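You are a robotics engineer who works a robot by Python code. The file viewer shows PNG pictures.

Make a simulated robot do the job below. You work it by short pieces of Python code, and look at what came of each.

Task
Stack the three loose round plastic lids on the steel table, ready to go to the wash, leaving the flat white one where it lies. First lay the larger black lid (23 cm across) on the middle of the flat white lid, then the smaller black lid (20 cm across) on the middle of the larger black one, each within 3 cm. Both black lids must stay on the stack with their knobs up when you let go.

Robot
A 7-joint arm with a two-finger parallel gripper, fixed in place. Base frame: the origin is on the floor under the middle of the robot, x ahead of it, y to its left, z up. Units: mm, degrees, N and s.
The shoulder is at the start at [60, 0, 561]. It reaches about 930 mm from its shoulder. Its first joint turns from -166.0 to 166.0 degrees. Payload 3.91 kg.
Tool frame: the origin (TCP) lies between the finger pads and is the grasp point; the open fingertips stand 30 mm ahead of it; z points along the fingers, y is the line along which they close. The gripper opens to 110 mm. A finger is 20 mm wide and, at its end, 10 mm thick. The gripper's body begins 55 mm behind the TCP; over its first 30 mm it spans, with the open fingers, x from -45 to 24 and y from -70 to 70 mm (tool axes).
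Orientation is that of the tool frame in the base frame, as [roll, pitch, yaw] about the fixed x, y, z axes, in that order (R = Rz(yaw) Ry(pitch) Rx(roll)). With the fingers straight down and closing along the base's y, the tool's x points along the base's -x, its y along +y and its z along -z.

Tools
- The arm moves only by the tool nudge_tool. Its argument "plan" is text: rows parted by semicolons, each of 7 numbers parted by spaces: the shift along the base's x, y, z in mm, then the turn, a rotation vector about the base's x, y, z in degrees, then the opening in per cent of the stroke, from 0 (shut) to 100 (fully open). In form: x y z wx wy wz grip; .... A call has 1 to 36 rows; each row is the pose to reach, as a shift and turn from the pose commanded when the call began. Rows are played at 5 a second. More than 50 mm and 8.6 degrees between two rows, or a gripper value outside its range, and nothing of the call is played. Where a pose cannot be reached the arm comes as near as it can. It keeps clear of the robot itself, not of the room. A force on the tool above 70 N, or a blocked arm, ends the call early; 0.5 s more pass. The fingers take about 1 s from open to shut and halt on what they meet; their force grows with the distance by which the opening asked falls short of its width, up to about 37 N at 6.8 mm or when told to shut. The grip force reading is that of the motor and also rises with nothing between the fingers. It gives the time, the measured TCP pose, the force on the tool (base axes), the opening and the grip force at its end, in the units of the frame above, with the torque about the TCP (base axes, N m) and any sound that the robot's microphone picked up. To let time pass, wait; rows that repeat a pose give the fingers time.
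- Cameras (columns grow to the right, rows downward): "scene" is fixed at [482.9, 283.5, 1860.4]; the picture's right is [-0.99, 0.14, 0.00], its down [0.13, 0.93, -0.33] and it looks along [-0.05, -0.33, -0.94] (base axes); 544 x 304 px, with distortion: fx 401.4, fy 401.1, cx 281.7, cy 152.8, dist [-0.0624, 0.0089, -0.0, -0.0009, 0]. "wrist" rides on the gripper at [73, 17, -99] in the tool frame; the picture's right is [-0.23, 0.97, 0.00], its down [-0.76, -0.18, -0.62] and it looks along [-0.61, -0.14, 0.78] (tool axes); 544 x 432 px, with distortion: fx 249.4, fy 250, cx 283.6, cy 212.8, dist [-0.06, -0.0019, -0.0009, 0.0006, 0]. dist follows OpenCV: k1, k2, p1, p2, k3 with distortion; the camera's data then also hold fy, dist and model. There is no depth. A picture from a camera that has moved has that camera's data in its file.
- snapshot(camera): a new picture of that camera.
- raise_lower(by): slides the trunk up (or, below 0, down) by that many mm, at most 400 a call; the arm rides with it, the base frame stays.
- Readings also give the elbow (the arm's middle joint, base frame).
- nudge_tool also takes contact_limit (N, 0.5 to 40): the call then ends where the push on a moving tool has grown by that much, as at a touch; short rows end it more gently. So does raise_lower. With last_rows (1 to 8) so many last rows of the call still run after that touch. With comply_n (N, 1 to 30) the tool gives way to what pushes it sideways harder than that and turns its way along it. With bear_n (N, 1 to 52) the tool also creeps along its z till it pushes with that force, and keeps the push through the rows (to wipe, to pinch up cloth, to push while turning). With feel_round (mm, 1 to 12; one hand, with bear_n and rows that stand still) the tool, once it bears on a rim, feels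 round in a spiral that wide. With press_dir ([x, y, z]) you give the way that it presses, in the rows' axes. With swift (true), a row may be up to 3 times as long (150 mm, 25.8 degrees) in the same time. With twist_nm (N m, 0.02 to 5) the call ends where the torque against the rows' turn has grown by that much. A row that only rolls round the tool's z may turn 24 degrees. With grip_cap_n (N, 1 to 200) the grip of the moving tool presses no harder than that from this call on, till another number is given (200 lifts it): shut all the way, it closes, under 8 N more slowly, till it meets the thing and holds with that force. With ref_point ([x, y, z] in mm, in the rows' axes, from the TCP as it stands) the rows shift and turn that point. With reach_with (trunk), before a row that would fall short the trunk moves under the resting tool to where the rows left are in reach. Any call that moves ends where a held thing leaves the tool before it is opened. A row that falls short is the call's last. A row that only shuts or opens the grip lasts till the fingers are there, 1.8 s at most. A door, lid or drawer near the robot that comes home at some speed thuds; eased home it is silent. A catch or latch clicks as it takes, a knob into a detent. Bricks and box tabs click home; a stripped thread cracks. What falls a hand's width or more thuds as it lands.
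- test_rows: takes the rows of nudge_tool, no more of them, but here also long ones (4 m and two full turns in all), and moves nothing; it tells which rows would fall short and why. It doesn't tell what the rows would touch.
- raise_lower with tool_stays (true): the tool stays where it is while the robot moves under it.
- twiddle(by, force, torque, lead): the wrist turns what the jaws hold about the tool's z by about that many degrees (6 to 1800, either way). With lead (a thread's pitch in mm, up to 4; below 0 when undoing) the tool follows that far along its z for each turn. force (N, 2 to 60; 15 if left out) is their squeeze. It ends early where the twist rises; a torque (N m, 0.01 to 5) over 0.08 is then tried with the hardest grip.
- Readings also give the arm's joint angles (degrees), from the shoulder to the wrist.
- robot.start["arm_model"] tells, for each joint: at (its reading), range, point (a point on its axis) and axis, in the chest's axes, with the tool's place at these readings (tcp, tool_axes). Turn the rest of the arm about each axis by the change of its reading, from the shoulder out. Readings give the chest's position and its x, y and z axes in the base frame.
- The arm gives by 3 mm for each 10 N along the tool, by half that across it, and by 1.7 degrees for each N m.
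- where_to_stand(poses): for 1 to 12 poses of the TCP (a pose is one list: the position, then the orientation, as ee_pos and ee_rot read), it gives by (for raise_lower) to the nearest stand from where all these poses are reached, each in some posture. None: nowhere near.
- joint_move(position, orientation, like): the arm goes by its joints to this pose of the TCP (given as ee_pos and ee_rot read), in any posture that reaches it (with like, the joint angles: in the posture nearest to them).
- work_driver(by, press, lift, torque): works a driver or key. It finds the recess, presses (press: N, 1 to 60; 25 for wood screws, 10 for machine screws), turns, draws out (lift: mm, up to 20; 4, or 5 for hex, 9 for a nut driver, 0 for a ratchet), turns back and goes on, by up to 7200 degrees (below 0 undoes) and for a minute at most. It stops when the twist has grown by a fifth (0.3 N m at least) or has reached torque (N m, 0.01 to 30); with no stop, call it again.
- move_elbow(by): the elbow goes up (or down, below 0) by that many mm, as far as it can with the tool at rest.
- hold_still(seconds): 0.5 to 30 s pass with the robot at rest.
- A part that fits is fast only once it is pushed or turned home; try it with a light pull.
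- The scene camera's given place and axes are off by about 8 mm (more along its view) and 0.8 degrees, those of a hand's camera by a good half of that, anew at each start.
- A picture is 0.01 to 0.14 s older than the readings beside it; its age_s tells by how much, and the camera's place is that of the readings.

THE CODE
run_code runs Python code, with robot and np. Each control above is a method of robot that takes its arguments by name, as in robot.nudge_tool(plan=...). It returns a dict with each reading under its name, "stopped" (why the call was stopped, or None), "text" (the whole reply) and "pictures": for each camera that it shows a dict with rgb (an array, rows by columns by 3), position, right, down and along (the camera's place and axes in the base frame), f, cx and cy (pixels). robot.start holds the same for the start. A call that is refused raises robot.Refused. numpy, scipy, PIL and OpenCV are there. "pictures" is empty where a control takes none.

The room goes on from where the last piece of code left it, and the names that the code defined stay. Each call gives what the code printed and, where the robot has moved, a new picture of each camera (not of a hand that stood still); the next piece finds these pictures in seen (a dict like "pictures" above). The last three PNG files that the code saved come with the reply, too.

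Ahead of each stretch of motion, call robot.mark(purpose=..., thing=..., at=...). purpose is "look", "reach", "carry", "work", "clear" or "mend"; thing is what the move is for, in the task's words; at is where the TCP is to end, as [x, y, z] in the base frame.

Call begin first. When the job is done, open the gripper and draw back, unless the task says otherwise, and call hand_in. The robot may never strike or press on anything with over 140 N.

Request:
begin()

```text
The code runs in /workdir/runs/start0.
time_s: 0.0
ee_pos: [281.4, 320.1, 830.7]
ee_rot: [-179.9, 0.0, 180.0]
ft_force: [0.0, -0.4, -0.6]
ft_torque: [0.0, 0.02, 0.03]
opening: 110.2
gripper_force: 0.1
joint angles: [-60.3, 2.7, -5.4, 76.2, 0.3, 101.0, 55.0]
elbow: [92.9, 45.8, 935.1]
trunk travel left (down, up): [-116.0, 74.0]
chest position: [0.5, 1.7, 560.5]
chest axes: [[1.0, 0.0, -0.0006], [0.0, 1.0, -0.0025], [0.0006, 0.0025, 1.0]]
at 0 s; pictures: scene, wrist
```

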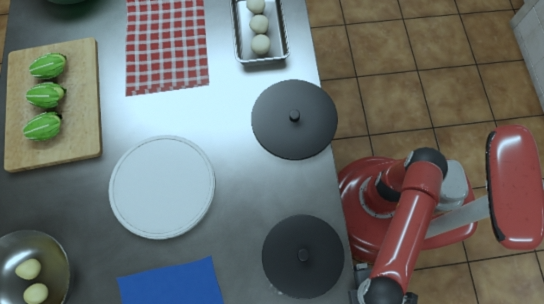

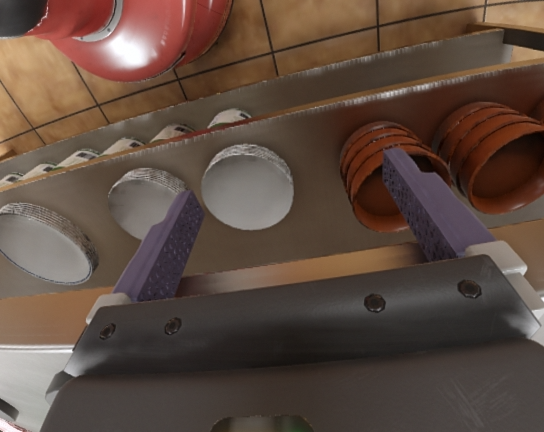

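```python
import cv2
from PIL import Image
s=robot.start
print({k:v for k,v in s.items() if k not in('pictures','text')})
for c,p in s['pictures'].items():
    print(c,{k:v for k,v in p.items() if k!='rgb'})
    Image.fromarray(p['rgb']).resize((p['rgb'].shape[1]*3,p['rgb'].shape[0]*3),Image.LANCZOS).save(c+'_0.png')
```

```text
{'stopped': None, 'time_s': 0.0, 'ee_pos': [281.4, 320.1, 830.7], 'ee_rot': [-179.9, 0.0, 180.0], 'ft_force': [0.0, -0.4, -0.6], 'ft_torque': [0.0, 0.02, 0.03], 'opening': 110.2, 'gripper_force': 0.1, 'joint angles': [-60.3, 2.7, -5.4, 76.2, 0.3, 101.0, 55.0], 'elbow': [92.9, 45.8, 935.1], 'trunk travel left (down, up)': [-116.0, 74.0], 'chest position': [0.5, 1.7, 560.5], 'chest axes': [[1.0, 0.0, -0.0006], [0.0, 1.0, -0.0025], [0.0006, 0.0025, 1.0]], 'arm_model': {'at': [-60.33, 2.73, -5.37, 76.17, 0.3, 101.04, 55.02], 'range': [[-164.0, 164.0], [-84.0, 118.0], [-147.0, 147.0], [2.0, 147.0], [-164.0, 164.0], [-115.0, 115.0], [-172.0, 172.0]], 'point': [[59.8, -1.0, -167.2], [59.7, -1.4, 0.3], [62.3, 3.0, 112.5], [90.1, 44.3, 372.6], [147.9, 127.1, 431.4], [280.1, 316.0, 477.3], [280.2, 316.2, 407.3]], 'axis': [[0.0006, 0.0025, -1.0], [-0.8689, 0.4951, 0.0007], [0.023, 0.0389, 0.999], [-0.8188, 0.5741, -0.0035], [0.5625, 0.8035, 0.1951], [-0.8194, 0.5732, 0.0017], [0.0007, 0.0039, -1.0]], 'slides': [False, False, False, False, False, False, False], 'tcp': [280.3, 316.8, 272.3], 'tool_axes': [[-1.0, -0.0001, -0.0007], [-0.0001, 1.0, 0.0039], [0.0007, 0.0039, -1.0]]}}
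scene {'position': array([ 482.9,  283.5, 1860.4]), 'right': array([-0.9898,  0.1427,  0.    ]), 'down': array([ 0.1347,  0.9346, -0.3292]), 'along': array([-0.047 , -0.3258, -0.9443]), 'f': 401.4, 'cx': 281.7, 'cy': 152.8, 'fy': 401.1, 'dist': array([-0.0624,  0.0089, -0.    , -0.0009,  0.    ]), 'model': 'radial', 'age_s': 0.025}
wrist {'position': array([207.3, 338.4, 930.3]), 'right': array([ 2.286e-01,  9.735e-01, -7.000e-04]), 'down': array([ 0.7615, -0.1784,  0.6231]), 'along': array([ 0.6065, -0.143 , -0.7821]), 'f': 249.4, 'cx': 283.6, 'cy': 212.8, 'fy': 250.0, 'dist': array([-0.06  , -0.0019, -0.0009,  0.0006,  0.    ]), 'model': 'radial', 'age_s': 0.044}
at 0 s; pictures: scene_0.png, wrist_0.png
```

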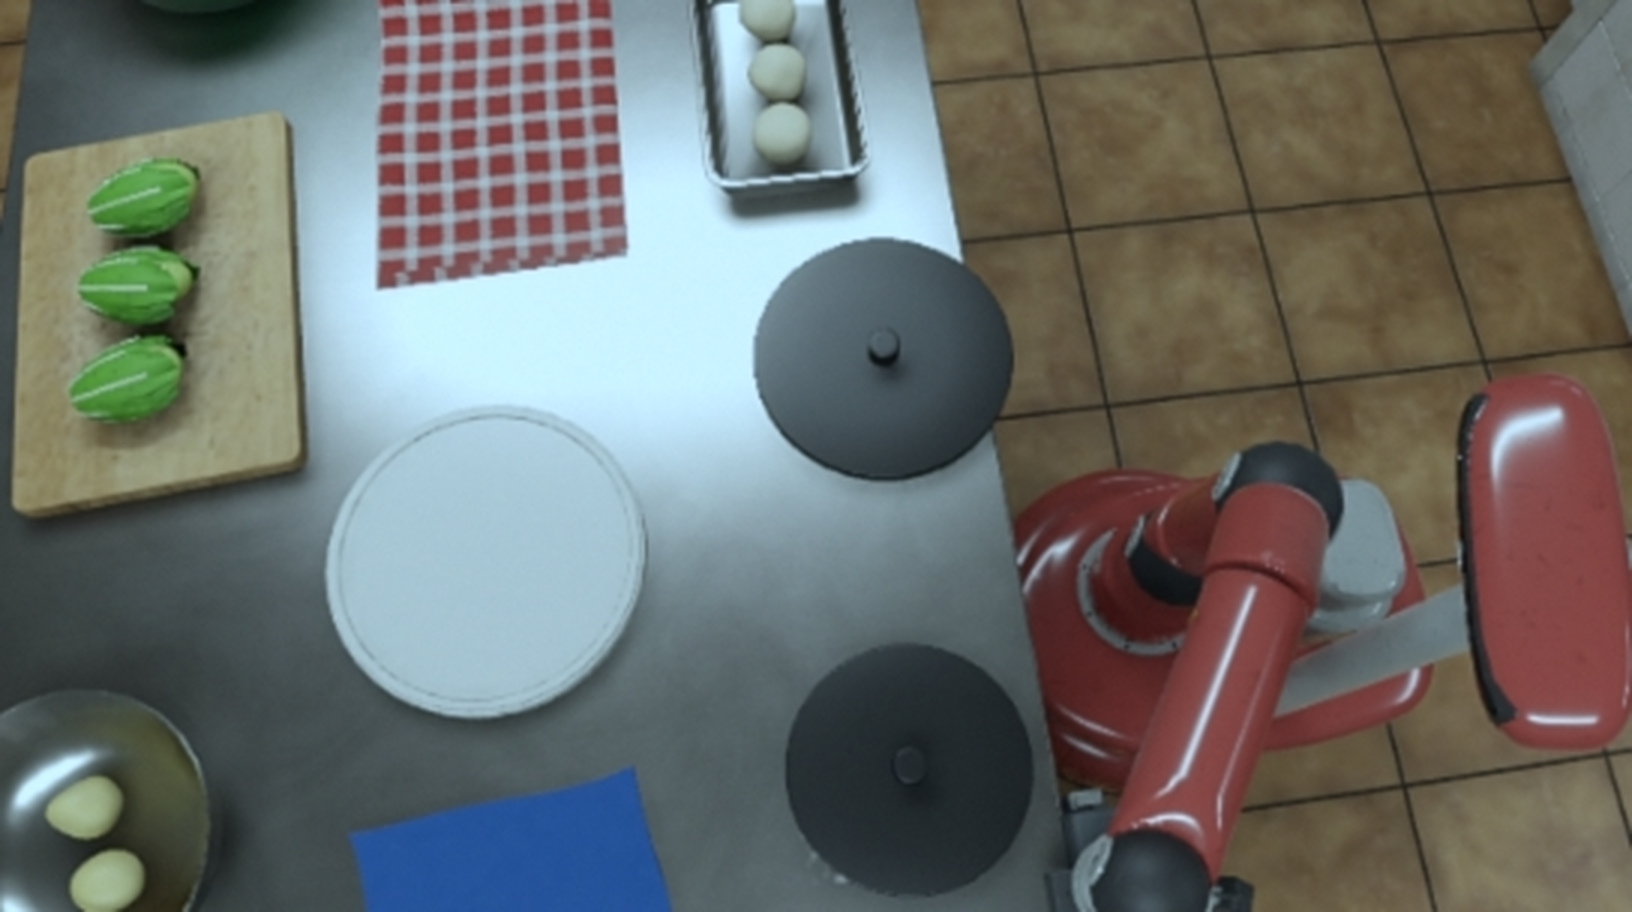

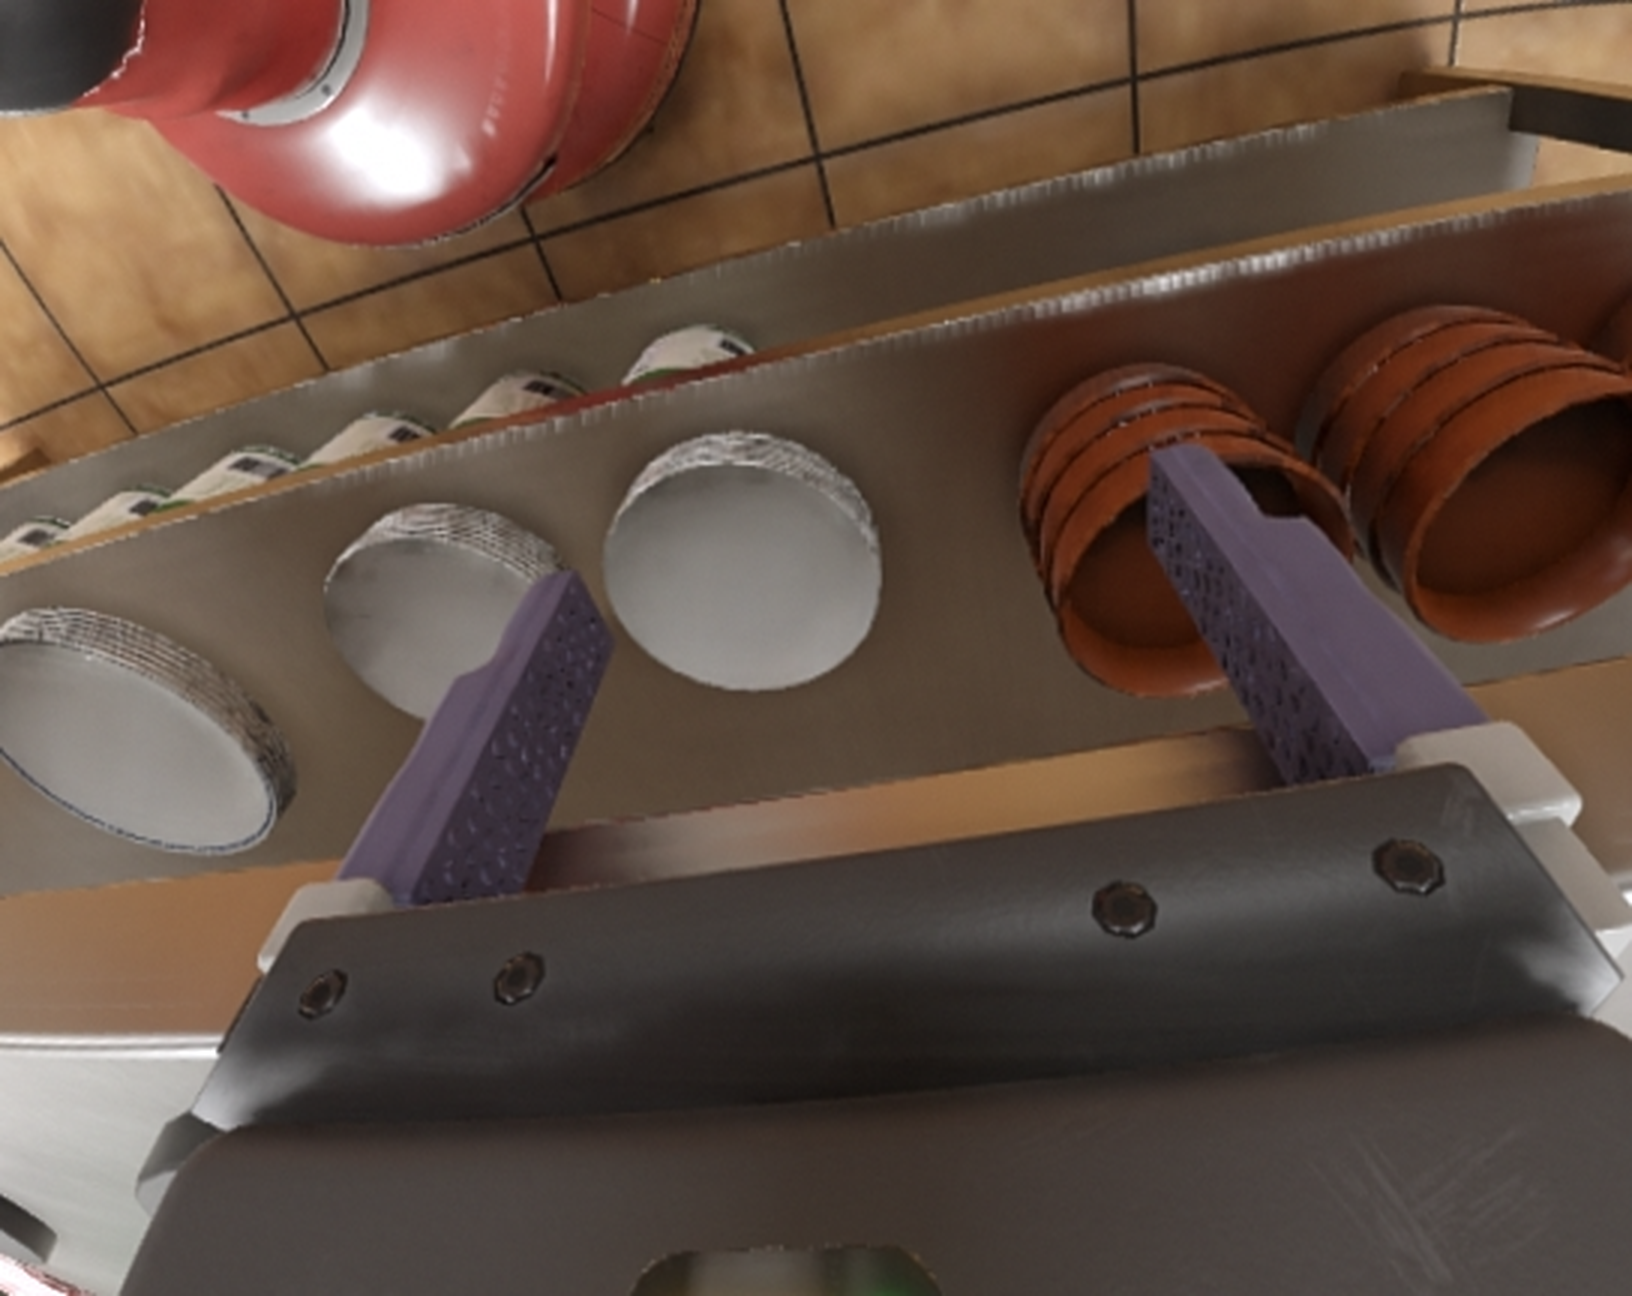

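```python
from scipy.optimize import least_squares
from scipy.spatial.transform import Rotation as Rot
from scipy import ndimage as ndi
def K(p): return np.array([[p['f'],0,p['cx']],[0,p['fy'],p['cy']],[0,0,1.]])
def RC(p): return np.array([p['right'],p['down'],p['along']])
def rays(p,uv):
    uv=np.array(uv,float).reshape(-1,1,2)
    n=cv2.undistortPointsIter(uv,K(p),np.array(p['dist']),None,None,(3,50,1e-9)).reshape(-1,2)
    d=np.c_[n,np.ones(len(n))]@RC(p)
    return d/np.linalg.norm(d,axis=1)[:,None]
def onz(p,uv,z):
    d=rays(p,uv);o=np.array(p['position'])
    return o+d*((z-o[2])/d[:,2])[:,None]
def proj(p,P):
    c=(np.array(P,float).reshape(-1,3)-p['position'])@RC(p).T
    return cv2.projectPoints(c,np.zeros(3),np.zeros(3),K(p),np.array(p['dist']))[0].reshape(-1,2)
ims=[robot.snapshot(camera='scene')['pictures']['scene']['rgb'].astype(float) for i in range(6)]
S0=dict(s['pictures']['scene']); S0['rgb']=np.mean(ims,0)
def edges(img,c,r0,r1,n=120,sig=0.6):
    g=ndi.gaussian_filter(img.astype(float),(sig,sig,0))
    out=[]
    for a in np.linspace(0,2*np.pi,n,endpoint=False):
        rr=np.arange(r0,r1,0.1)
        u=c[0]+rr*np.cos(a);v=c[1]+rr*np.sin(a)
        pr=np.stack([ndi.map_coordinates(g[...,k],[v,u],order=3,mode='nearest') for k in range(3)],1)
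        d=np.linalg.norm(np.gradient(pr,axis=0),axis=1)
        i=d.argmax(); out.append([u[i],v[i],d[i]])
    return np.array(out)
def circ(P):
    c0=P[:,:2].mean(0)
    r=least_squares(lambda q:np.linalg.norm(P[:,:2]-q[:2],axis=1)-q[2],[*c0,100],loss='cauchy',f_scale=1.0)
    return r.x,np.median(abs(r.fun))
E={'big':edges(S0['rgb'],(294,119),35,48),'small':edges(S0['rgb'],(303,256),37,46),'white':edges(S0['rgb'],(162,187),48,58)}
for z in (850,880,900,920):
    for k,e in E.items():
        print(z,k,*[np.round(x,1) for x in circ(onz(S0,e[:,:2],z))])
    print(' edge',onz(S0,[(306,2),(319,75),(333,155),(344,215),(352,262)],z).round(0).tolist())
im=cv2.resize(S0['rgb'].astype(np.uint8),None,fx=3,fy=3,interpolation=cv2.INTER_CUBIC)
for e in E.values():
    for u,v,_ in e: cv2.circle(im,(int(u*3+1),int(v*3+1)),1,(255,0,0),-1)
Image.fromarray(im).save('e.png')
def crop(img,c,h,sc,name,gam=1.0):
    x0,y0=max(0,int(c[0]-h)),max(0,int(c[1]-h))
    a=np.array(img)[y0:int(c[1]+h),x0:int(c[0]+h)].astype(float)
    a=(255*(a/255)**gam).clip(0,255).astype(np.uint8)
    Image.fromarray(cv2.resize(a,None,fx=sc,fy=sc,interpolation=cv2.INTER_CUBIC)).save(name); print(name,'origin',x0,y0,'scale',sc)
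crop(S0['rgb'],(294,119),50,9,'big.png',0.6);crop(S0['rgb'],(303,254),50,9,'small.png',0.6)
```

```text
850 big [ 384.5 -161.   120.7] 0.6
850 small [419.6 206.2 101.9] 0.2
850 white [755.5 -23.4 139.7] 0.6
 edge [[287.0, -545.0, 850.0], [293.0, -284.0, 850.0], [298.0, -39.0, 850.0], [300.0, 123.0, 850.0], [302.0, 240.0, 850.0]]
880 big [ 387.4 -147.8  117.1] 0.6
880 small [421.5 208.5  98.8] 0.2
880 white [746.7 -10.2 132.6] 0.9
 edge [[293.0, -520.0, 880.0], [299.0, -267.0, 880.0], [304.0, -30.0, 880.0], [305.0, 128.0, 880.0], [308.0, 241.0, 880.0]]
900 big [ 389.4 -139.   114.7] 0.6
900 small [422.8 210.1  96.8] 0.2
900 white [742.   -8.2 132.8] 0.6
 edge [[297.0, -504.0, 900.0], [302.0, -256.0, 900.0], [307.0, -23.0, 900.0], [309.0, 131.0, 900.0], [311.0, 242.0, 900.0]]
920 big [ 391.3 -130.2  112.3] 0.6
920 small [424.  211.6  94.8] 0.2
920 white [736.6  -2.1 130. ] 0.6
 edge [[301.0, -487.0, 920.0], [306.0, -245.0, 920.0], [311.0, -17.0, 920.0], [313.0, 134.0, 920.0], [315.0, 243.0, 920.0]]
big.png origin 244 69 scale 9
small.png origin 253 204 scale 9
at 0 s; pictures: e.png, big.png, small.png
```

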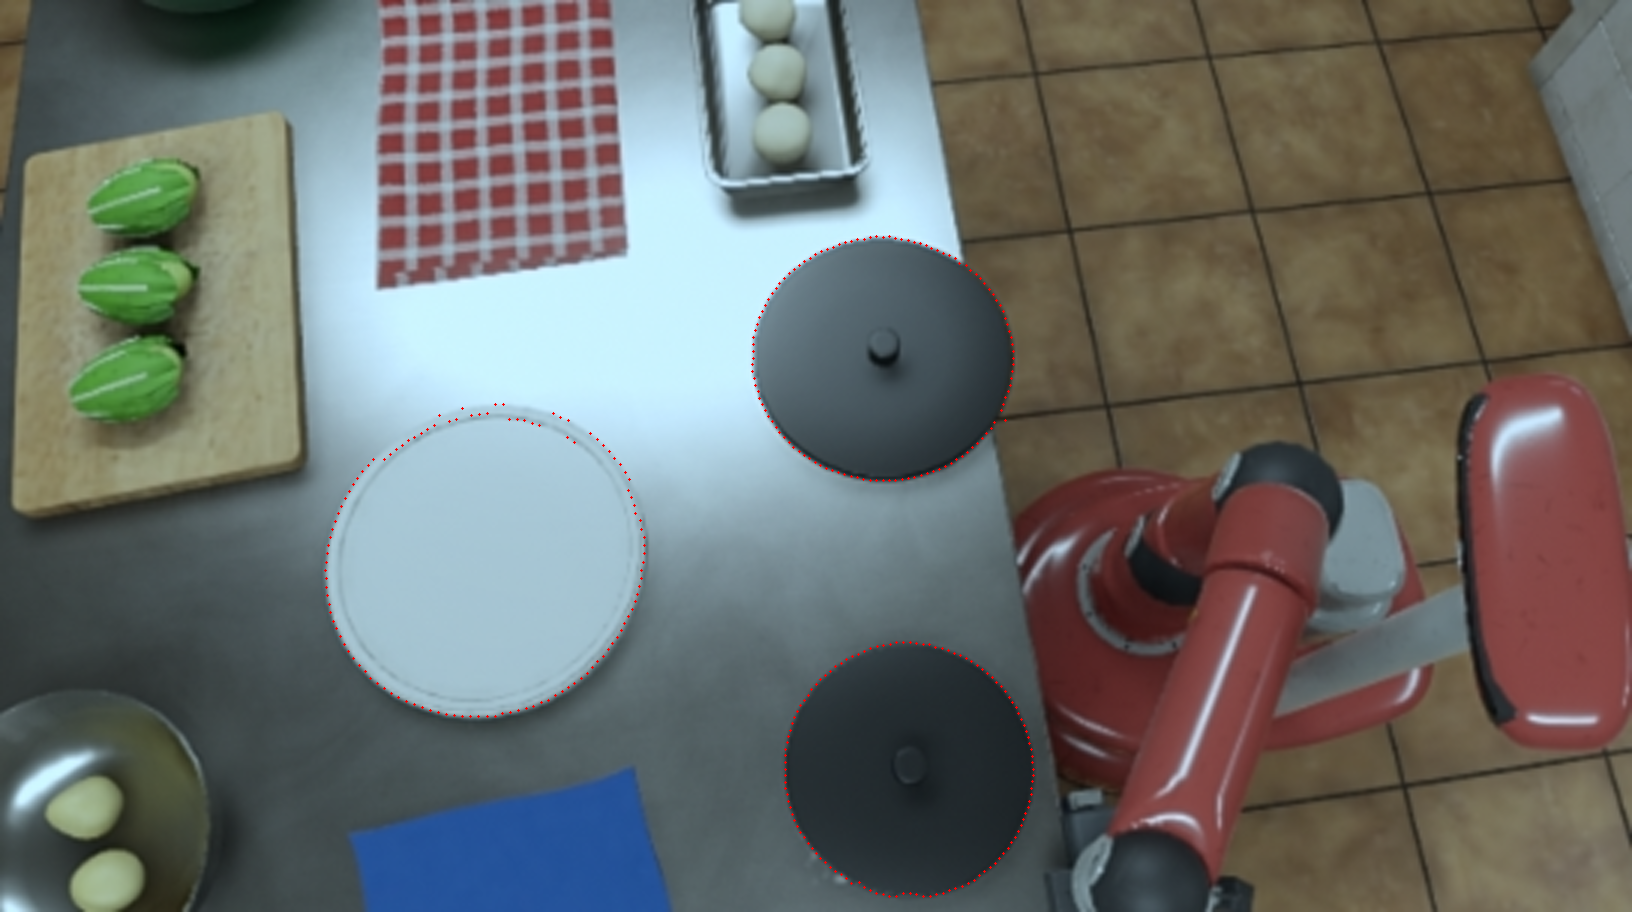

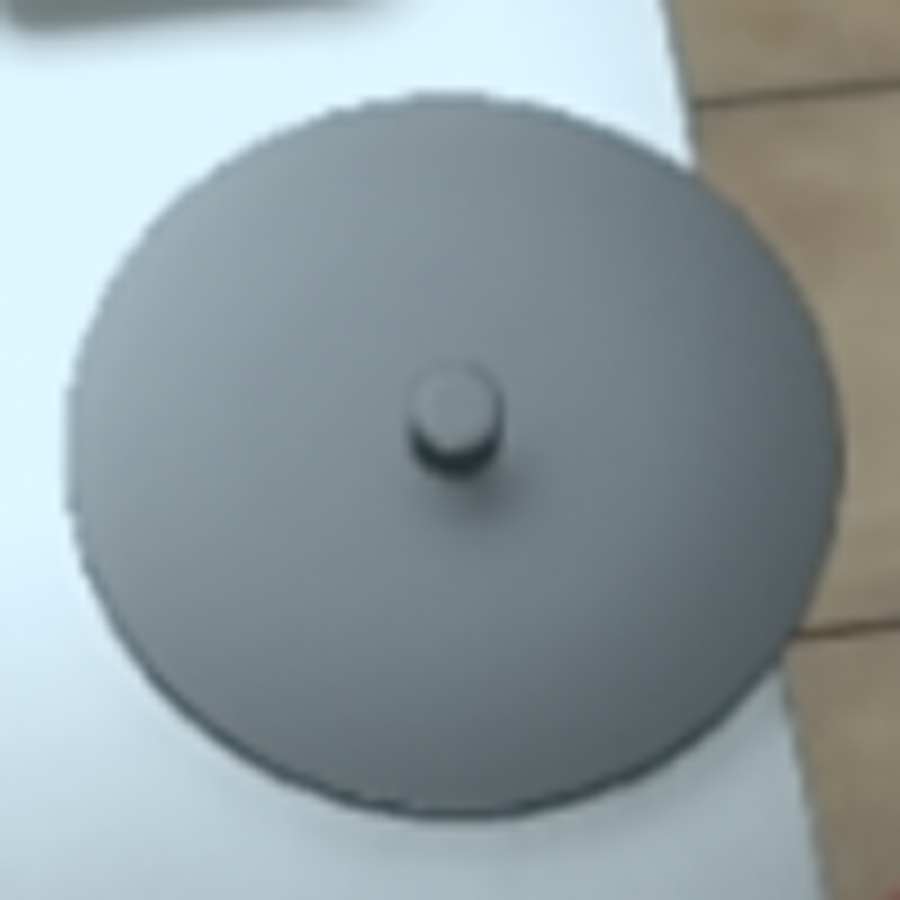

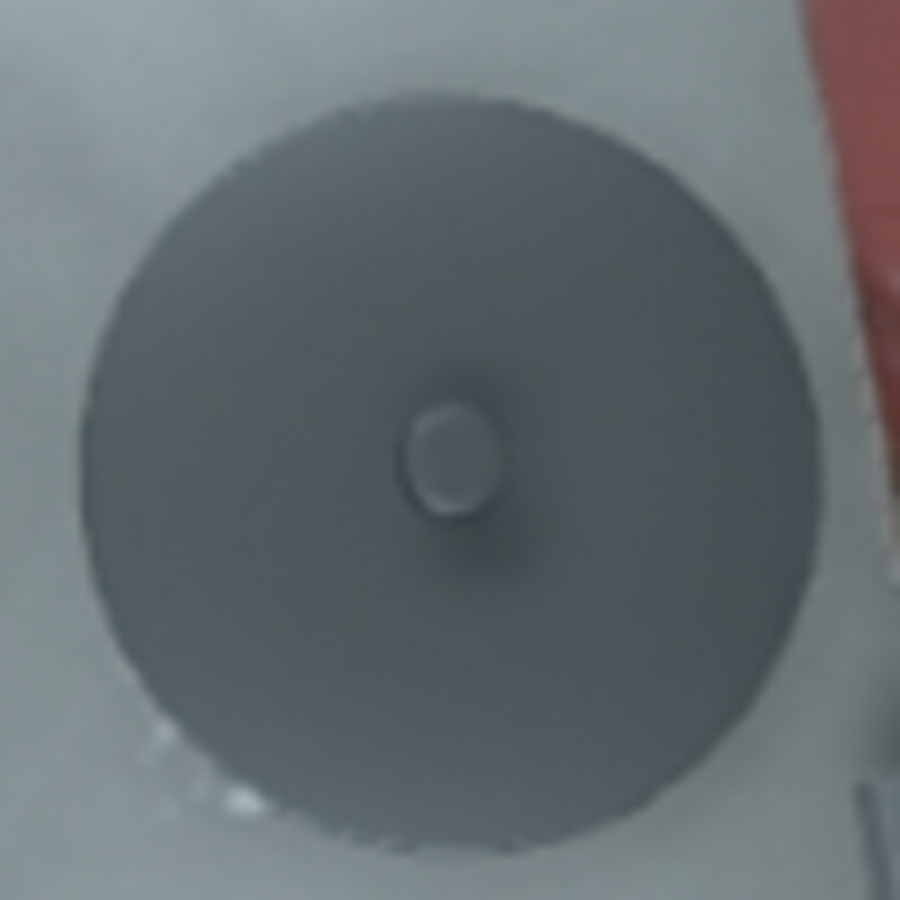

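```python
W0=s['pictures']['wrist']
for z in (860,870,880): print(z,onz(W0,[(2,345),(35,346.5),(70,348.5)],z).round(0).tolist())
cmd=dict(p=np.array(s['ee_pos']),R=Rot.from_euler('xyz',s['ee_rot'],degrees=True))
def plan_of(rows): return '; '.join(' '.join('%.2f'%x for x in r) for r in rows)
P0=np.array(s['ee_pos'])
pts=[(278,320,1000),(330,200,1040),(370,-60,1040),(388,-146,1010),(388,-146,930),(388,-146,990),(570,-80,1000),(748,-13,990),(748,-13,935),(748,-13,1030),(421,208,1030),(421,208,925)]
print(robot.test_rows(plan=plan_of([[*(np.array(p)-P0),0,0,0,60] for p in pts]))['text'])
print(robot.where_to_stand(poses=[[*p,180,0,180] for p in pts])['text'])
```

```text
860 [[344.0, 69.0, 860.0], [346.0, 109.0, 860.0], [350.0, 143.0, 860.0]]
870 [[325.0, 107.0, 870.0], [326.0, 142.0, 870.0], [330.0, 170.0, 870.0]]
880 [[305.0, 146.0, 880.0], [307.0, 174.0, 880.0], [310.0, 198.0, 880.0]]
would fall short: row 1, 2, 3, 4, 5, 6, 7, 8, 9, 10, 11, 12 (row 1: joint 6 at its end (1 is at the shoulder); short by 97.0 mm and 0.0 degrees; the last pose is in reach with the trunk moved by 50.0 mm; with reach_with the robot looks for a place from which the rows are in reach)
by: None
at 0 s; pictures: scene, wrist
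```

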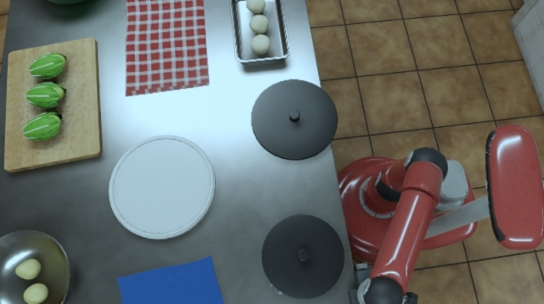

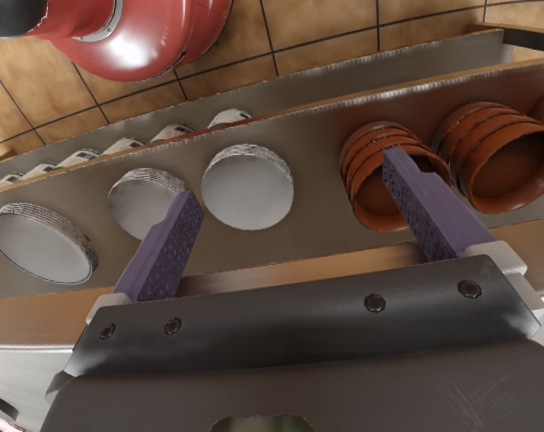

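```python
AM=s['arm_model']; Q0=np.array(AM['at']); PT=np.array(AM['point']); AX=np.array(AM['axis']); AX/=np.linalg.norm(AX,axis=1)[:,None]
RNG=np.array(AM['range']); CH=np.array(s['chest position']); CA=np.array(s['chest axes']).T
def fk(q,tr=74):
    R=np.eye(3);t=np.zeros(3);pts=[];axs=[]
    for i in range(7):
        pts.append(R@PT[i]+t);axs.append(R@AX[i])
        Ri=Rot.from_rotvec(AX[i]*np.radians(q[i]-Q0[i])).as_matrix()
        t=t+R@(PT[i]-Ri@PT[i]);R=R@Ri
    o=CH+[0,0,tr]
    return CA@(R@np.array(AM['tcp'])+t)+o, CA@R@np.array(AM['tool_axes']).T, np.array(pts)@CA.T+o, np.array(axs)@CA.T
print(fk(Q0,0)[0],fk(Q0,0)[2][3])
def Rtool(th,az,flip=False):
    R=Rot.from_euler('z',az,degrees=True)*Rot.from_euler('y',-th,degrees=True)*Rot.from_euler('xyz',[180,0,180],degrees=True)
    return R*Rot.from_euler('z',180,degrees=True) if flip else R
def dtable(P):
    dx=np.maximum(303-P[:,0],0);dz=P[:,2]-880
    return np.where((dx==0)&(dz<0),dz,np.hypot(dx,np.maximum(dz,0)))
def clear(q,tr=74):
    p,R,pts,ax=fk(q,tr);u=np.linspace(0,1,30)[:,None]
    L=(pts[3]-pts[1])@ax[2]; up=pts[1]+ax[2]*L*u
    L2=(pts[5]-pts[3])@ax[4]; fo=pts[5]-ax[4]*L2*u
    return np.round([dtable(up).min(),dtable(pts[3:4])[0],dtable(fo).min()])
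def ik(p,R,q0,tr=74,w=0.01):
    def f(q):
        a,B,pts,_=fk(q,tr)
        return np.r_[a-p,300*(Rot.from_matrix(B)*R.inv()).as_rotvec(),w*(q-q0)]
    r=least_squares(f,np.clip(q0,RNG[:,0]+.1,RNG[:,1]-.1),bounds=(RNG[:,0],RNG[:,1]))
    return r.x,np.linalg.norm(r.fun[:6])
for name,k in (('white',(748,-13,925)),('white2',(748,-13,950)),('big',(388,-146,915)),('small',(421,208,915))):
    az=np.degrees(np.arctan2(k[1],k[0]-60))
    for th in (35,40,45,50,55,60,65):
        R=Rtool(th,az);p=np.array(k)-18*R.apply([0,0,1])
        q,e=ik(p,R,np.array([-az,10,0,60,0,60,0.]))
        print(name,th,q.round(0),round(e,1),clear(q),fk(q)[2][3].round(0))
crop(S0['rgb'],(385,270),50,9,'hand.png',0.6)
```

```text
[280.96338 319.18075 831.83982] [ 90.82356  46.9315  932.93519]
white 35 [ 1. 44.  2. 12. -2. 88.  0.] 7.4 [ 6. -2. 29.] [348.  -5. 878.]
white 40 [ 1. 35.  0. 32.  0. 74. -0.] 0.0 [61. 41. 78.] [304.  -4. 921.]
white 45 [ 1. 28.  0. 45.  0. 62. -0.] 0.0 [ 99.  74. 112.] [270.  -4. 947.]
white 50 [ 1. 24.  0. 55.  0. 52. -0.] 0.0 [123. 100. 130.] [246.  -3. 962.]
white 55 [ 1. 21.  0. 62.  0. 42. -0.] 0.0 [141. 119. 139.] [227.  -3. 972.]
white 60 [ 1. 18.  0. 69.  0. 33. -0.] 0.0 [155. 134. 142.] [212.  -3. 979.]
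white 65 [ 1. 16.  0. 74.  0. 25. -0.] 0.0 [166. 146. 139.] [200.  -2. 984.]
white2 35 [ 2. 43.  4. 12. -3. 88.  0.] 21.0 [14.  5. 36.] [341.  -5. 885.]
white2 40 [ 1. 42.  2. 12. -1. 85.  0.] 4.9 [14.  5. 36.] [341.  -5. 885.]
white2 45 [ 1. 32.  0. 34.  0. 69. -0.] 0.0 [77. 54. 92.] [290.  -4. 933.]
white2 50 [ 1. 26.  0. 47.  0. 57. -0.] 0.0 [111.  87. 123.] [258.  -4. 955.]
white2 55 [ 1. 22.  0. 56.  0. 47. -0.] 0.0 [133. 111. 138.] [236.  -3. 968.]
white2 60 [ 1. 19.  0. 63.  0. 38. -0.] 0.0 [150. 129. 145.] [218.  -3. 976.]
white2 65 [ 1. 17.  0. 69.  0. 29. -0.] 0.0 [163. 143. 147.] [204.  -3. 983.]
big 35 [ 24. -21.  -0. 101.   0.  66.  -0.] 0.0 [243. 356. 220.] [-33.  42. 997.]
big 40 [ 24. -24.  -0. 105.   0.  59.  -0.] 0.0 [243. 369. 211.] [-49.  49. 992.]
big 45 [ 24. -27.  -0. 109.   0.  53.  -0.] 0.0 [243. 381. 202.] [-63.  55. 986.]
big 50 [ 24. -29.  -0. 113.   0.  47.  -0.] 0.0 [243. 393. 192.] [-77.  61. 980.]
big 55 [ 24. -32.  -0. 116.   0.  40.  -0.] 0.0 [243. 404. 182.] [-90.  67. 973.]
big 60 [ 24. -34.  -0. 120.   0.  34.  -0.] 0.0 [243. 414. 173.] [-101.   72.  967.]
big 65 [ 24. -36.  -0. 124.   0.  27.  -0.] 0.0 [243. 422. 163.] [-111.   76.  961.]
small 35 [-30. -13.  -0.  94.   0.  64.  -0.] 0.0 [243. 312. 213.] [  19.  -23. 1008.]
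small 40 [-30. -16.  -0.  99.   0.  57.  -0.] 0.0 [243. 325. 205.] [   4.  -32. 1005.]
small 45 [-30. -18.  -0. 103.   0.  50.  -0.] 0.0 [243. 337. 194.] [ -11.  -41. 1002.]
small 50 [-30. -21.  -0. 107.   0.  44.  -0.] 0.0 [243. 348. 181.] [-24. -48. 998.]
small 55 [-30. -23.  -0. 111.   0.  37.  -0.] 0.0 [243. 357. 168.] [-36. -55. 994.]
small 60 [-30. -25.  -0. 115.   0.  30.  -0.] 0.0 [243. 366. 155.] [-46. -61. 991.]
small 65 [-30. -26.  -0. 119.   0.  22.  -0.] 0.0 [243. 373. 141.] [-55. -66. 987.]
hand.png origin 335 220 scale 9
at 0 s; pictures: hand.png
```

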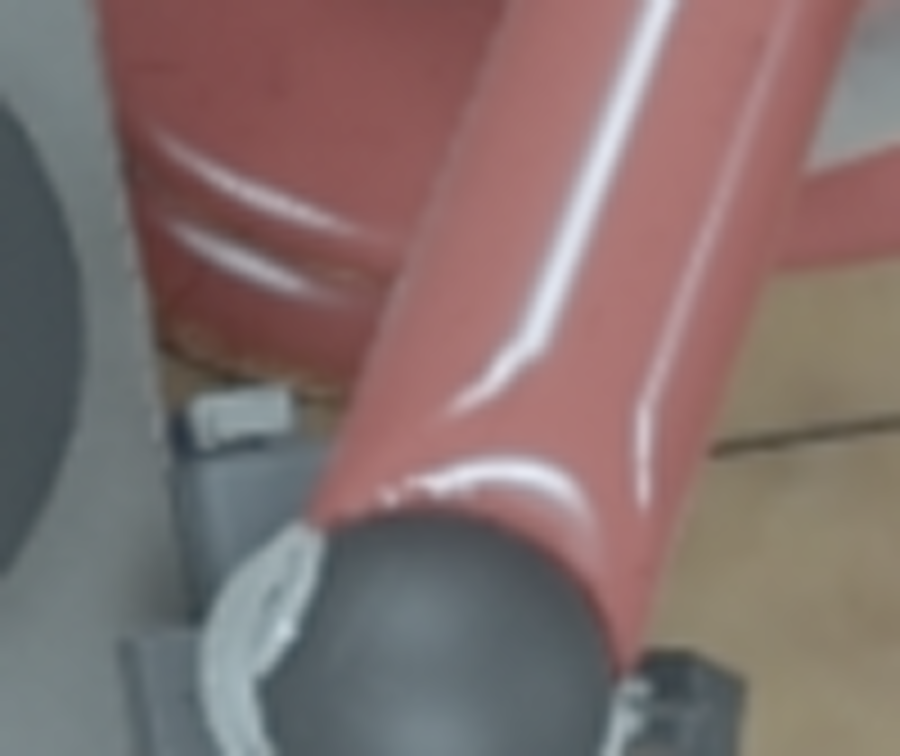

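```python
robot.mark(purpose='reach',thing='larger black lid',at=[375,-141,926])
r=robot.raise_lower(by=74);print(r['text'])
from scipy.interpolate import CubicSpline,PchipInterpolator
def state(r): return np.array(r['ee_pos']),Rot.from_euler('xyz',r['ee_rot'],degrees=True)
def mkpath(way,step=38,astep=6.5,ease=True):
    # way rows: x y z tilt az grip
    w=np.array(way,float)
    d=np.maximum(np.linalg.norm(np.diff(w[:,:3],axis=0),axis=1)/step,np.linalg.norm(np.diff(w[:,3:5],axis=0),axis=1)/astep)
    t=np.r_[0,np.cumsum(d)];f=PchipInterpolator(t,w)
    W=f(np.linspace(0,t[-1],400))
    d=np.maximum(np.linalg.norm(np.diff(W[:,:3],axis=0),axis=1)/step,np.linalg.norm(np.diff(W[:,3:5],axis=0),axis=1)/astep)
    L=np.r_[0,np.cumsum(d)];n=int(np.ceil(L[-1]))+(2 if ease else 0)
    v=np.ones(n)
    if ease: v=np.minimum(1,np.minimum(np.arange(1,n+1),np.arange(n,0,-1))/3+0.03)
    ss=np.cumsum(v)/v.sum()*L[-1]
    return np.stack([np.interp(ss,L,W[:,k]) for k in range(6)],1)
def torows(path,p,R):
    return [[*(w[:3]-p),*(Rtool(w[3],w[4])*R.inv()).as_rotvec(degrees=True),w[5]] for w in path]
p,R=state(r)
path=mkpath([[*p,0,0,100],[280,305,950,16,0,90],[300,220,985,36,0,75],[335,40,990,50,-10,62],[343,-128,981,52,-20,60]])
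rows=torows(path,p,R);print(len(rows))
q=np.array(r['joint angles'])
for w in path:
    q,e=ik(w[:3],Rtool(w[3],w[4]),q);print(w.round(0),q.round(0),round(e,1),clear(q),fk(q)[2][3].round(0))
print(robot.test_rows(plan=plan_of(rows))['text'])
```

```text
time_s: 1.5
ee_pos: [282.0, 320.9, 905.1]
ee_rot: [-179.9, -0.1, 180.0]
ft_force: [-0.1, 1.2, -0.2]
ft_torque: [0.03, -0.03, 0.02]
opening: 110.2
gripper_force: 0.0
joint angles: [-59.4, 2.8, -4.4, 76.1, 0.2, 101.1, 55.0]
elbow: [88.3, 45.9, 1007.4]
trunk travel left (down, up): [-190.0, 0.0]
chest position: [1.1, 1.6, 634.1]
chest axes: [[1.0, 0.0, -0.0006], [0.0, 1.0, -0.0025], [0.0006, 0.0025, 1.0]]
17
[281. 320. 913.   2.   0.  99.] [-60.   3.  -4.  75.  -2. 101.  56.] 0.0 [237. 248. 232.] [  90.   46. 1007.]
[280. 317. 926.   7.   0.  96.] [-61.   1.  -3.  74.  -6. 101.  57.] 0.0 [240. 253. 245.] [  85.   40. 1008.]
[280. 309. 944.  13.   0.  92.] [-62.  -1.  -2.  74. -12. 100.  58.] 0.0 [243. 261. 262.] [  76.   29. 1010.]
[281. 297. 958.  20.   0.  88.] [-63.  -3.  -0.  76. -18.  98.  59.] 0.0 [243. 270. 274.] [  67.   14. 1011.]
[286. 275. 970.  26.   0.  83.] [-63.  -7.   0.  79. -23.  95.  59.] 0.0 [243. 280. 284.] [  55.   -9. 1011.]
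[294. 243. 981.  32.   0.  78.] [-62. -12.   0.  84. -28.  92.  58.] 0.0 [243. 293. 291.] [  40.  -37. 1009.]
[303. 207. 986.  38.  -0.  74.] [-62. -18.  -1.  89. -32.  88.  56.] 0.0 [243. 305. 292.] [  24.  -68. 1003.]
[311. 171. 987.  42.  -1.  70.] [-60. -22.  -2.  94. -36.  85.  55.] 0.0 [243. 317. 289.] [  8. -94. 995.]
[320. 134. 989.  45.  -4.  67.] [-59. -26.  -4.  98. -39.  83.  55.] 0.0 [243. 327. 283.] [  -6. -114.  987.]
[327.  98. 990.  48.  -6.  64.] [-58. -30.  -6. 101. -42.  81.  54.] 0.0 [243. 337. 278.] [ -19. -131.  978.]
[333.  61. 990.  49.  -9.  63.] [-56. -33.  -8. 103. -45.  80.  53.] 0.0 [243. 346. 273.] [ -31. -146.  969.]
[336.  23. 990.  50. -11.  62.] [-55. -36. -10. 104. -47.  80.  51.] 0.0 [243. 354. 270.] [ -42. -159.  960.]
[339. -14. 989.  51. -13.  61.] [-54. -39. -13. 105. -48.  79.  49.] 0.0 [243. 362. 266.] [ -52. -171.  951.]
[341. -51. 987.  52. -15.  60.] [-53. -41. -16. 106. -50.  79.  47.] 0.0 [243. 369. 262.] [ -61. -181.  941.]
[342. -88. 984.  52. -18.  60.] [-53. -43. -19. 106. -52.  78.  45.] 0.0 [243. 376. 257.] [ -69. -190.  933.]
[ 343. -114.  982.   52.  -19.   60.] [-52. -44. -22. 106. -54.  78.  43.] 0.0 [243. 380. 254.] [ -74. -195.  927.]
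[ 343. -128.  981.   52.  -20.   60.] [-52. -45. -23. 106. -54.  78.  43.] 0.0 [243. 382. 253.] [ -77. -198.  924.]
every row is in reach
at 1 s; pictures: scene, wrist
```

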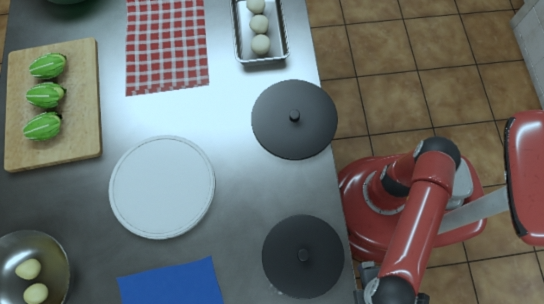

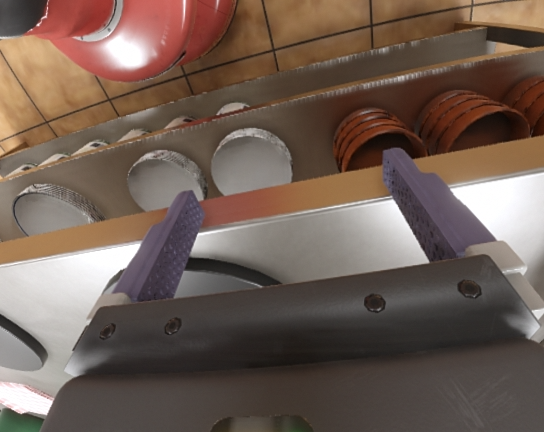

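```python
W1=seen['wrist']
for z in (870,875,880,885): print(z,onz(W1,[(2,266),(100,249),(250,221),(380,198),(540,173)],z).round(0).tolist())
r=robot.nudge_tool(plan=plan_of(rows));print(r['text'])
W2=robot.snapshot(camera='wrist')['pictures']['wrist']
def up(p,name,sc=3,gam=0.8):
    a=(255*(np.array(p['rgb'],float)/255)**gam).astype(np.uint8)
    Image.fromarray(cv2.resize(a,None,fx=sc,fy=sc,interpolation=cv2.INTER_CUBIC)).save(name)
up(W2,'w2.png')
```

```text
870 [[316.0, 38.0, 870.0], [316.0, 160.0, 870.0], [314.0, 289.0, 870.0], [315.0, 379.0, 870.0], [318.0, 485.0, 870.0]]
875 [[312.0, 49.0, 875.0], [312.0, 167.0, 875.0], [310.0, 291.0, 875.0], [311.0, 377.0, 875.0], [314.0, 479.0, 875.0]]
880 [[308.0, 60.0, 880.0], [308.0, 173.0, 880.0], [306.0, 293.0, 880.0], [307.0, 376.0, 880.0], [310.0, 474.0, 880.0]]
885 [[304.0, 71.0, 885.0], [304.0, 180.0, 885.0], [303.0, 295.0, 885.0], [303.0, 374.0, 885.0], [306.0, 468.0, 885.0]]
time_s: 6.0
ee_pos: [340.7, -129.4, 982.2]
ee_rot: [179.8, 52.1, 159.8]
ft_force: [0.0, -0.4, 0.1]
ft_torque: [0.03, 0.01, 0.02]
opening: 64.8
gripper_force: 0.1
joint angles: [-53.4, -45.7, -22.7, 105.5, -55.1, 79.1, 43.2]
elbow: [-72.3, -203.3, 920.7]
joints allow a turn about the tool's z of: [180.0, -230.0]
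trunk travel left (down, up): [-190.0, 0.0]
chest position: [-0.3, 0.7, 633.6]
chest axes: [[1.0, 0.0, 0.0004], [0.0, 1.0, 0.0003], [-0.0004, -0.0003, 1.0]]
at 6 s; pictures: scene, wrist, w2.png
```

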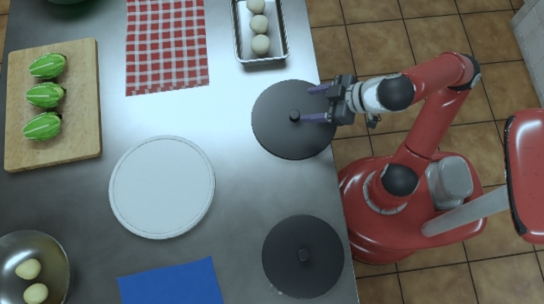

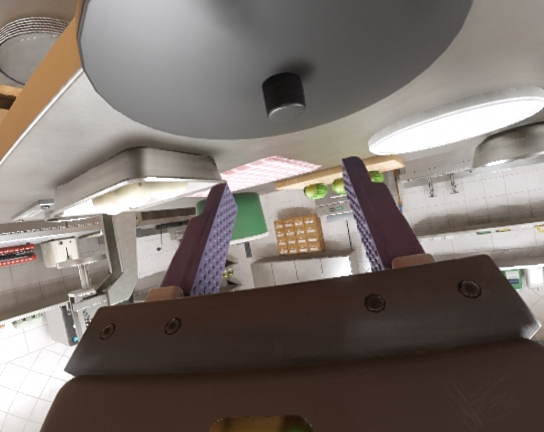

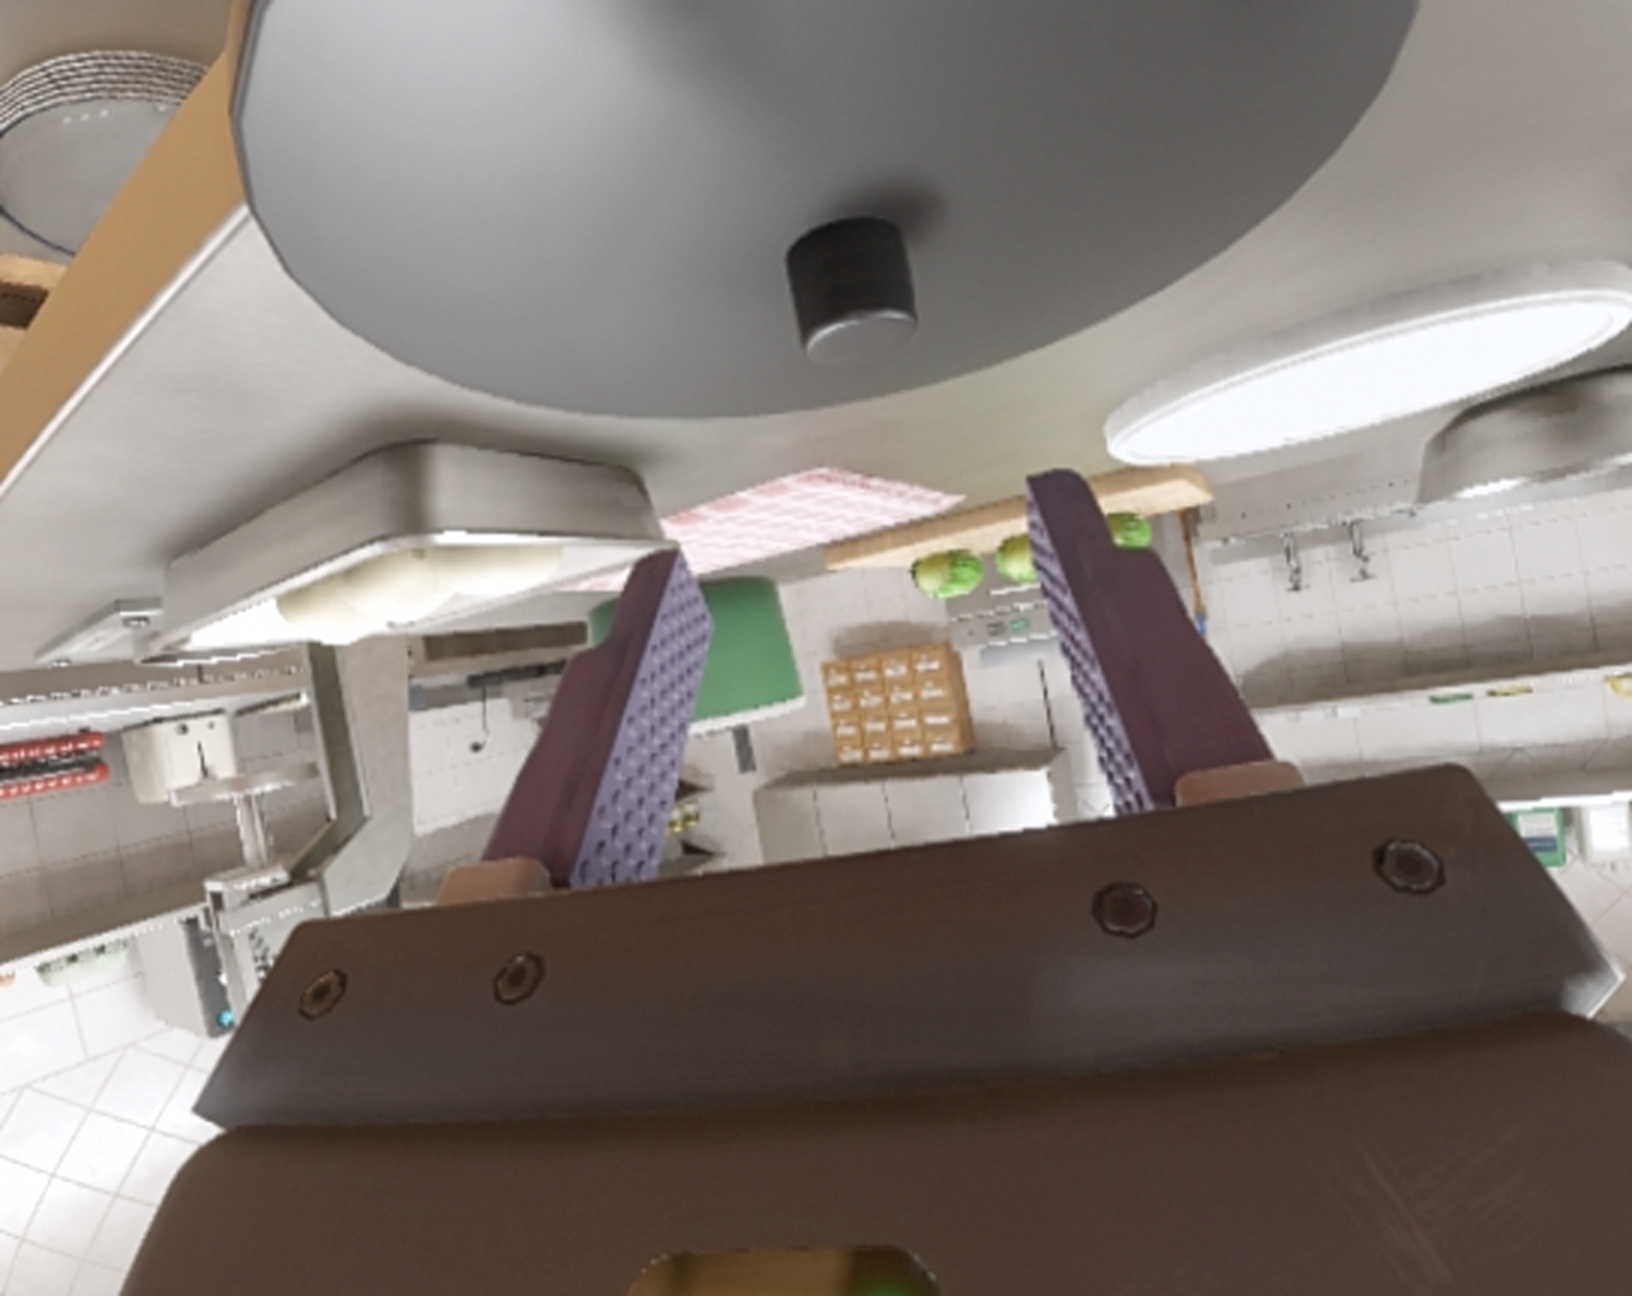

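```python
def avg(cam,n=5):
    ps=[robot.snapshot(camera=cam)['pictures'][cam] for i in range(n)]
    p=dict(ps[-1]);p['rgb']=np.mean([x['rgb'].astype(float) for x in ps],0);return p
S2=avg('scene');W2=avg('wrist');r2=r
def tri(obs):
    A=np.zeros((3,3));b=np.zeros(3);L=[]
    for p,uv in obs:
        d=rays(p,uv)[0];M=np.eye(3)-np.outer(d,d);A+=M;b+=M@p['position'];L.append((M,p['position']))
    x=np.linalg.solve(A,b);return x.round(1),[round(np.linalg.norm(M@(x-o)),1) for M,o in L]
u3=lambda x,y:((x-1)/3,(y-1)/3)
print('knob top',tri([(S0,(244+(456-4)/9,69+(410-4)/9)),(W2,u3(861,337))]))
print('cloth corner',tri([(S0,u3(627,252)),(W2,u3(829,465))]),tri([(S0,u3(377,290)),(W2,u3(966,497))]))
p,R=state(r)
def tips(r):
    p,R=state(r);h=r['opening']/2
    return p+R.apply([[x,y,30] for y in(-h,h,-h-10,h+10) for x in (10,-10)])
print(proj(W2,tips(r))*3+1)
def cropm(pic,c,h,sc,name,pts=None,gam=0.7,hy=None):
    hy=hy or h
    x0,y0=max(0,int(c[0]-h)),max(0,int(c[1]-hy))
    a=np.array(pic['rgb'])[y0:int(c[1]+hy),x0:int(c[0]+h)].astype(float)
    a=cv2.resize((255*(a/255)**gam).clip(0,255).astype(np.uint8),None,fx=sc,fy=sc,interpolation=cv2.INTER_CUBIC)
    if pts is not None:
        for u,v in proj(pic,pts):
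            if abs(u)<2000 and abs(v)<2000: cv2.circle(a,(int(round((u-x0+.5)*sc-.5)),int(round((v-y0+.5)*sc-.5))),2,(255,0,0),-1)
    Image.fromarray(a).save(name);print(name,'origin',x0,y0,'scale',sc)
cropm(S2,(335,105),55,10,'a.png',np.r_[tips(r),[W2['position']]],hy=40)
cropm(W2,(285,135),90,6,'b.png',tips(r))
for z in (880,885,890):
    print(z,circ(onz(W2,[u3(*x) for x in [(255,10),(236,112),(250,200),(290,275),(342,328),(410,369),(490,395),(600,413),(720,417),(850,405),(1000,362),(1150,290),(1270,206),(1345,140),(1388,76),(1416,10)]],z)))
```

```text
knob top (array([ 389.3, -140.2,  917.1]), [np.float64(1.6), np.float64(1.6)])
cloth corner (array([ 605.6, -272.1,  887.8]), [np.float64(6.7), np.float64(6.7)]) (array([ 833.6, -268. ,  887.3]), [np.float64(6.0), np.float64(6.0)])
[[ 678.76165048  519.14069979]
 [ 712.74202849  599.49992805]
 [1007.02809813  449.16964784]
 [1017.30953534  539.83380593]
 [ 632.09060589  529.38716637]
 [ 669.08518328  608.15139091]
 [1061.03041366  438.01296306]
 [1067.14289977  530.18709919]]
a.png origin 280 65 scale 10
b.png origin 195 45 scale 6
880 (array([ 414.70716979, -149.61372297,  134.50980761]), np.float64(0.42459927724728175))
885 (array([ 405.96264501, -145.87780369,  128.14556141]), np.float64(0.4046609443894127))
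890 (array([ 397.21809922, -142.14184211,  121.78083763]), np.float64(0.3877214749681315))
at 6 s; pictures: a.png, b.png
```

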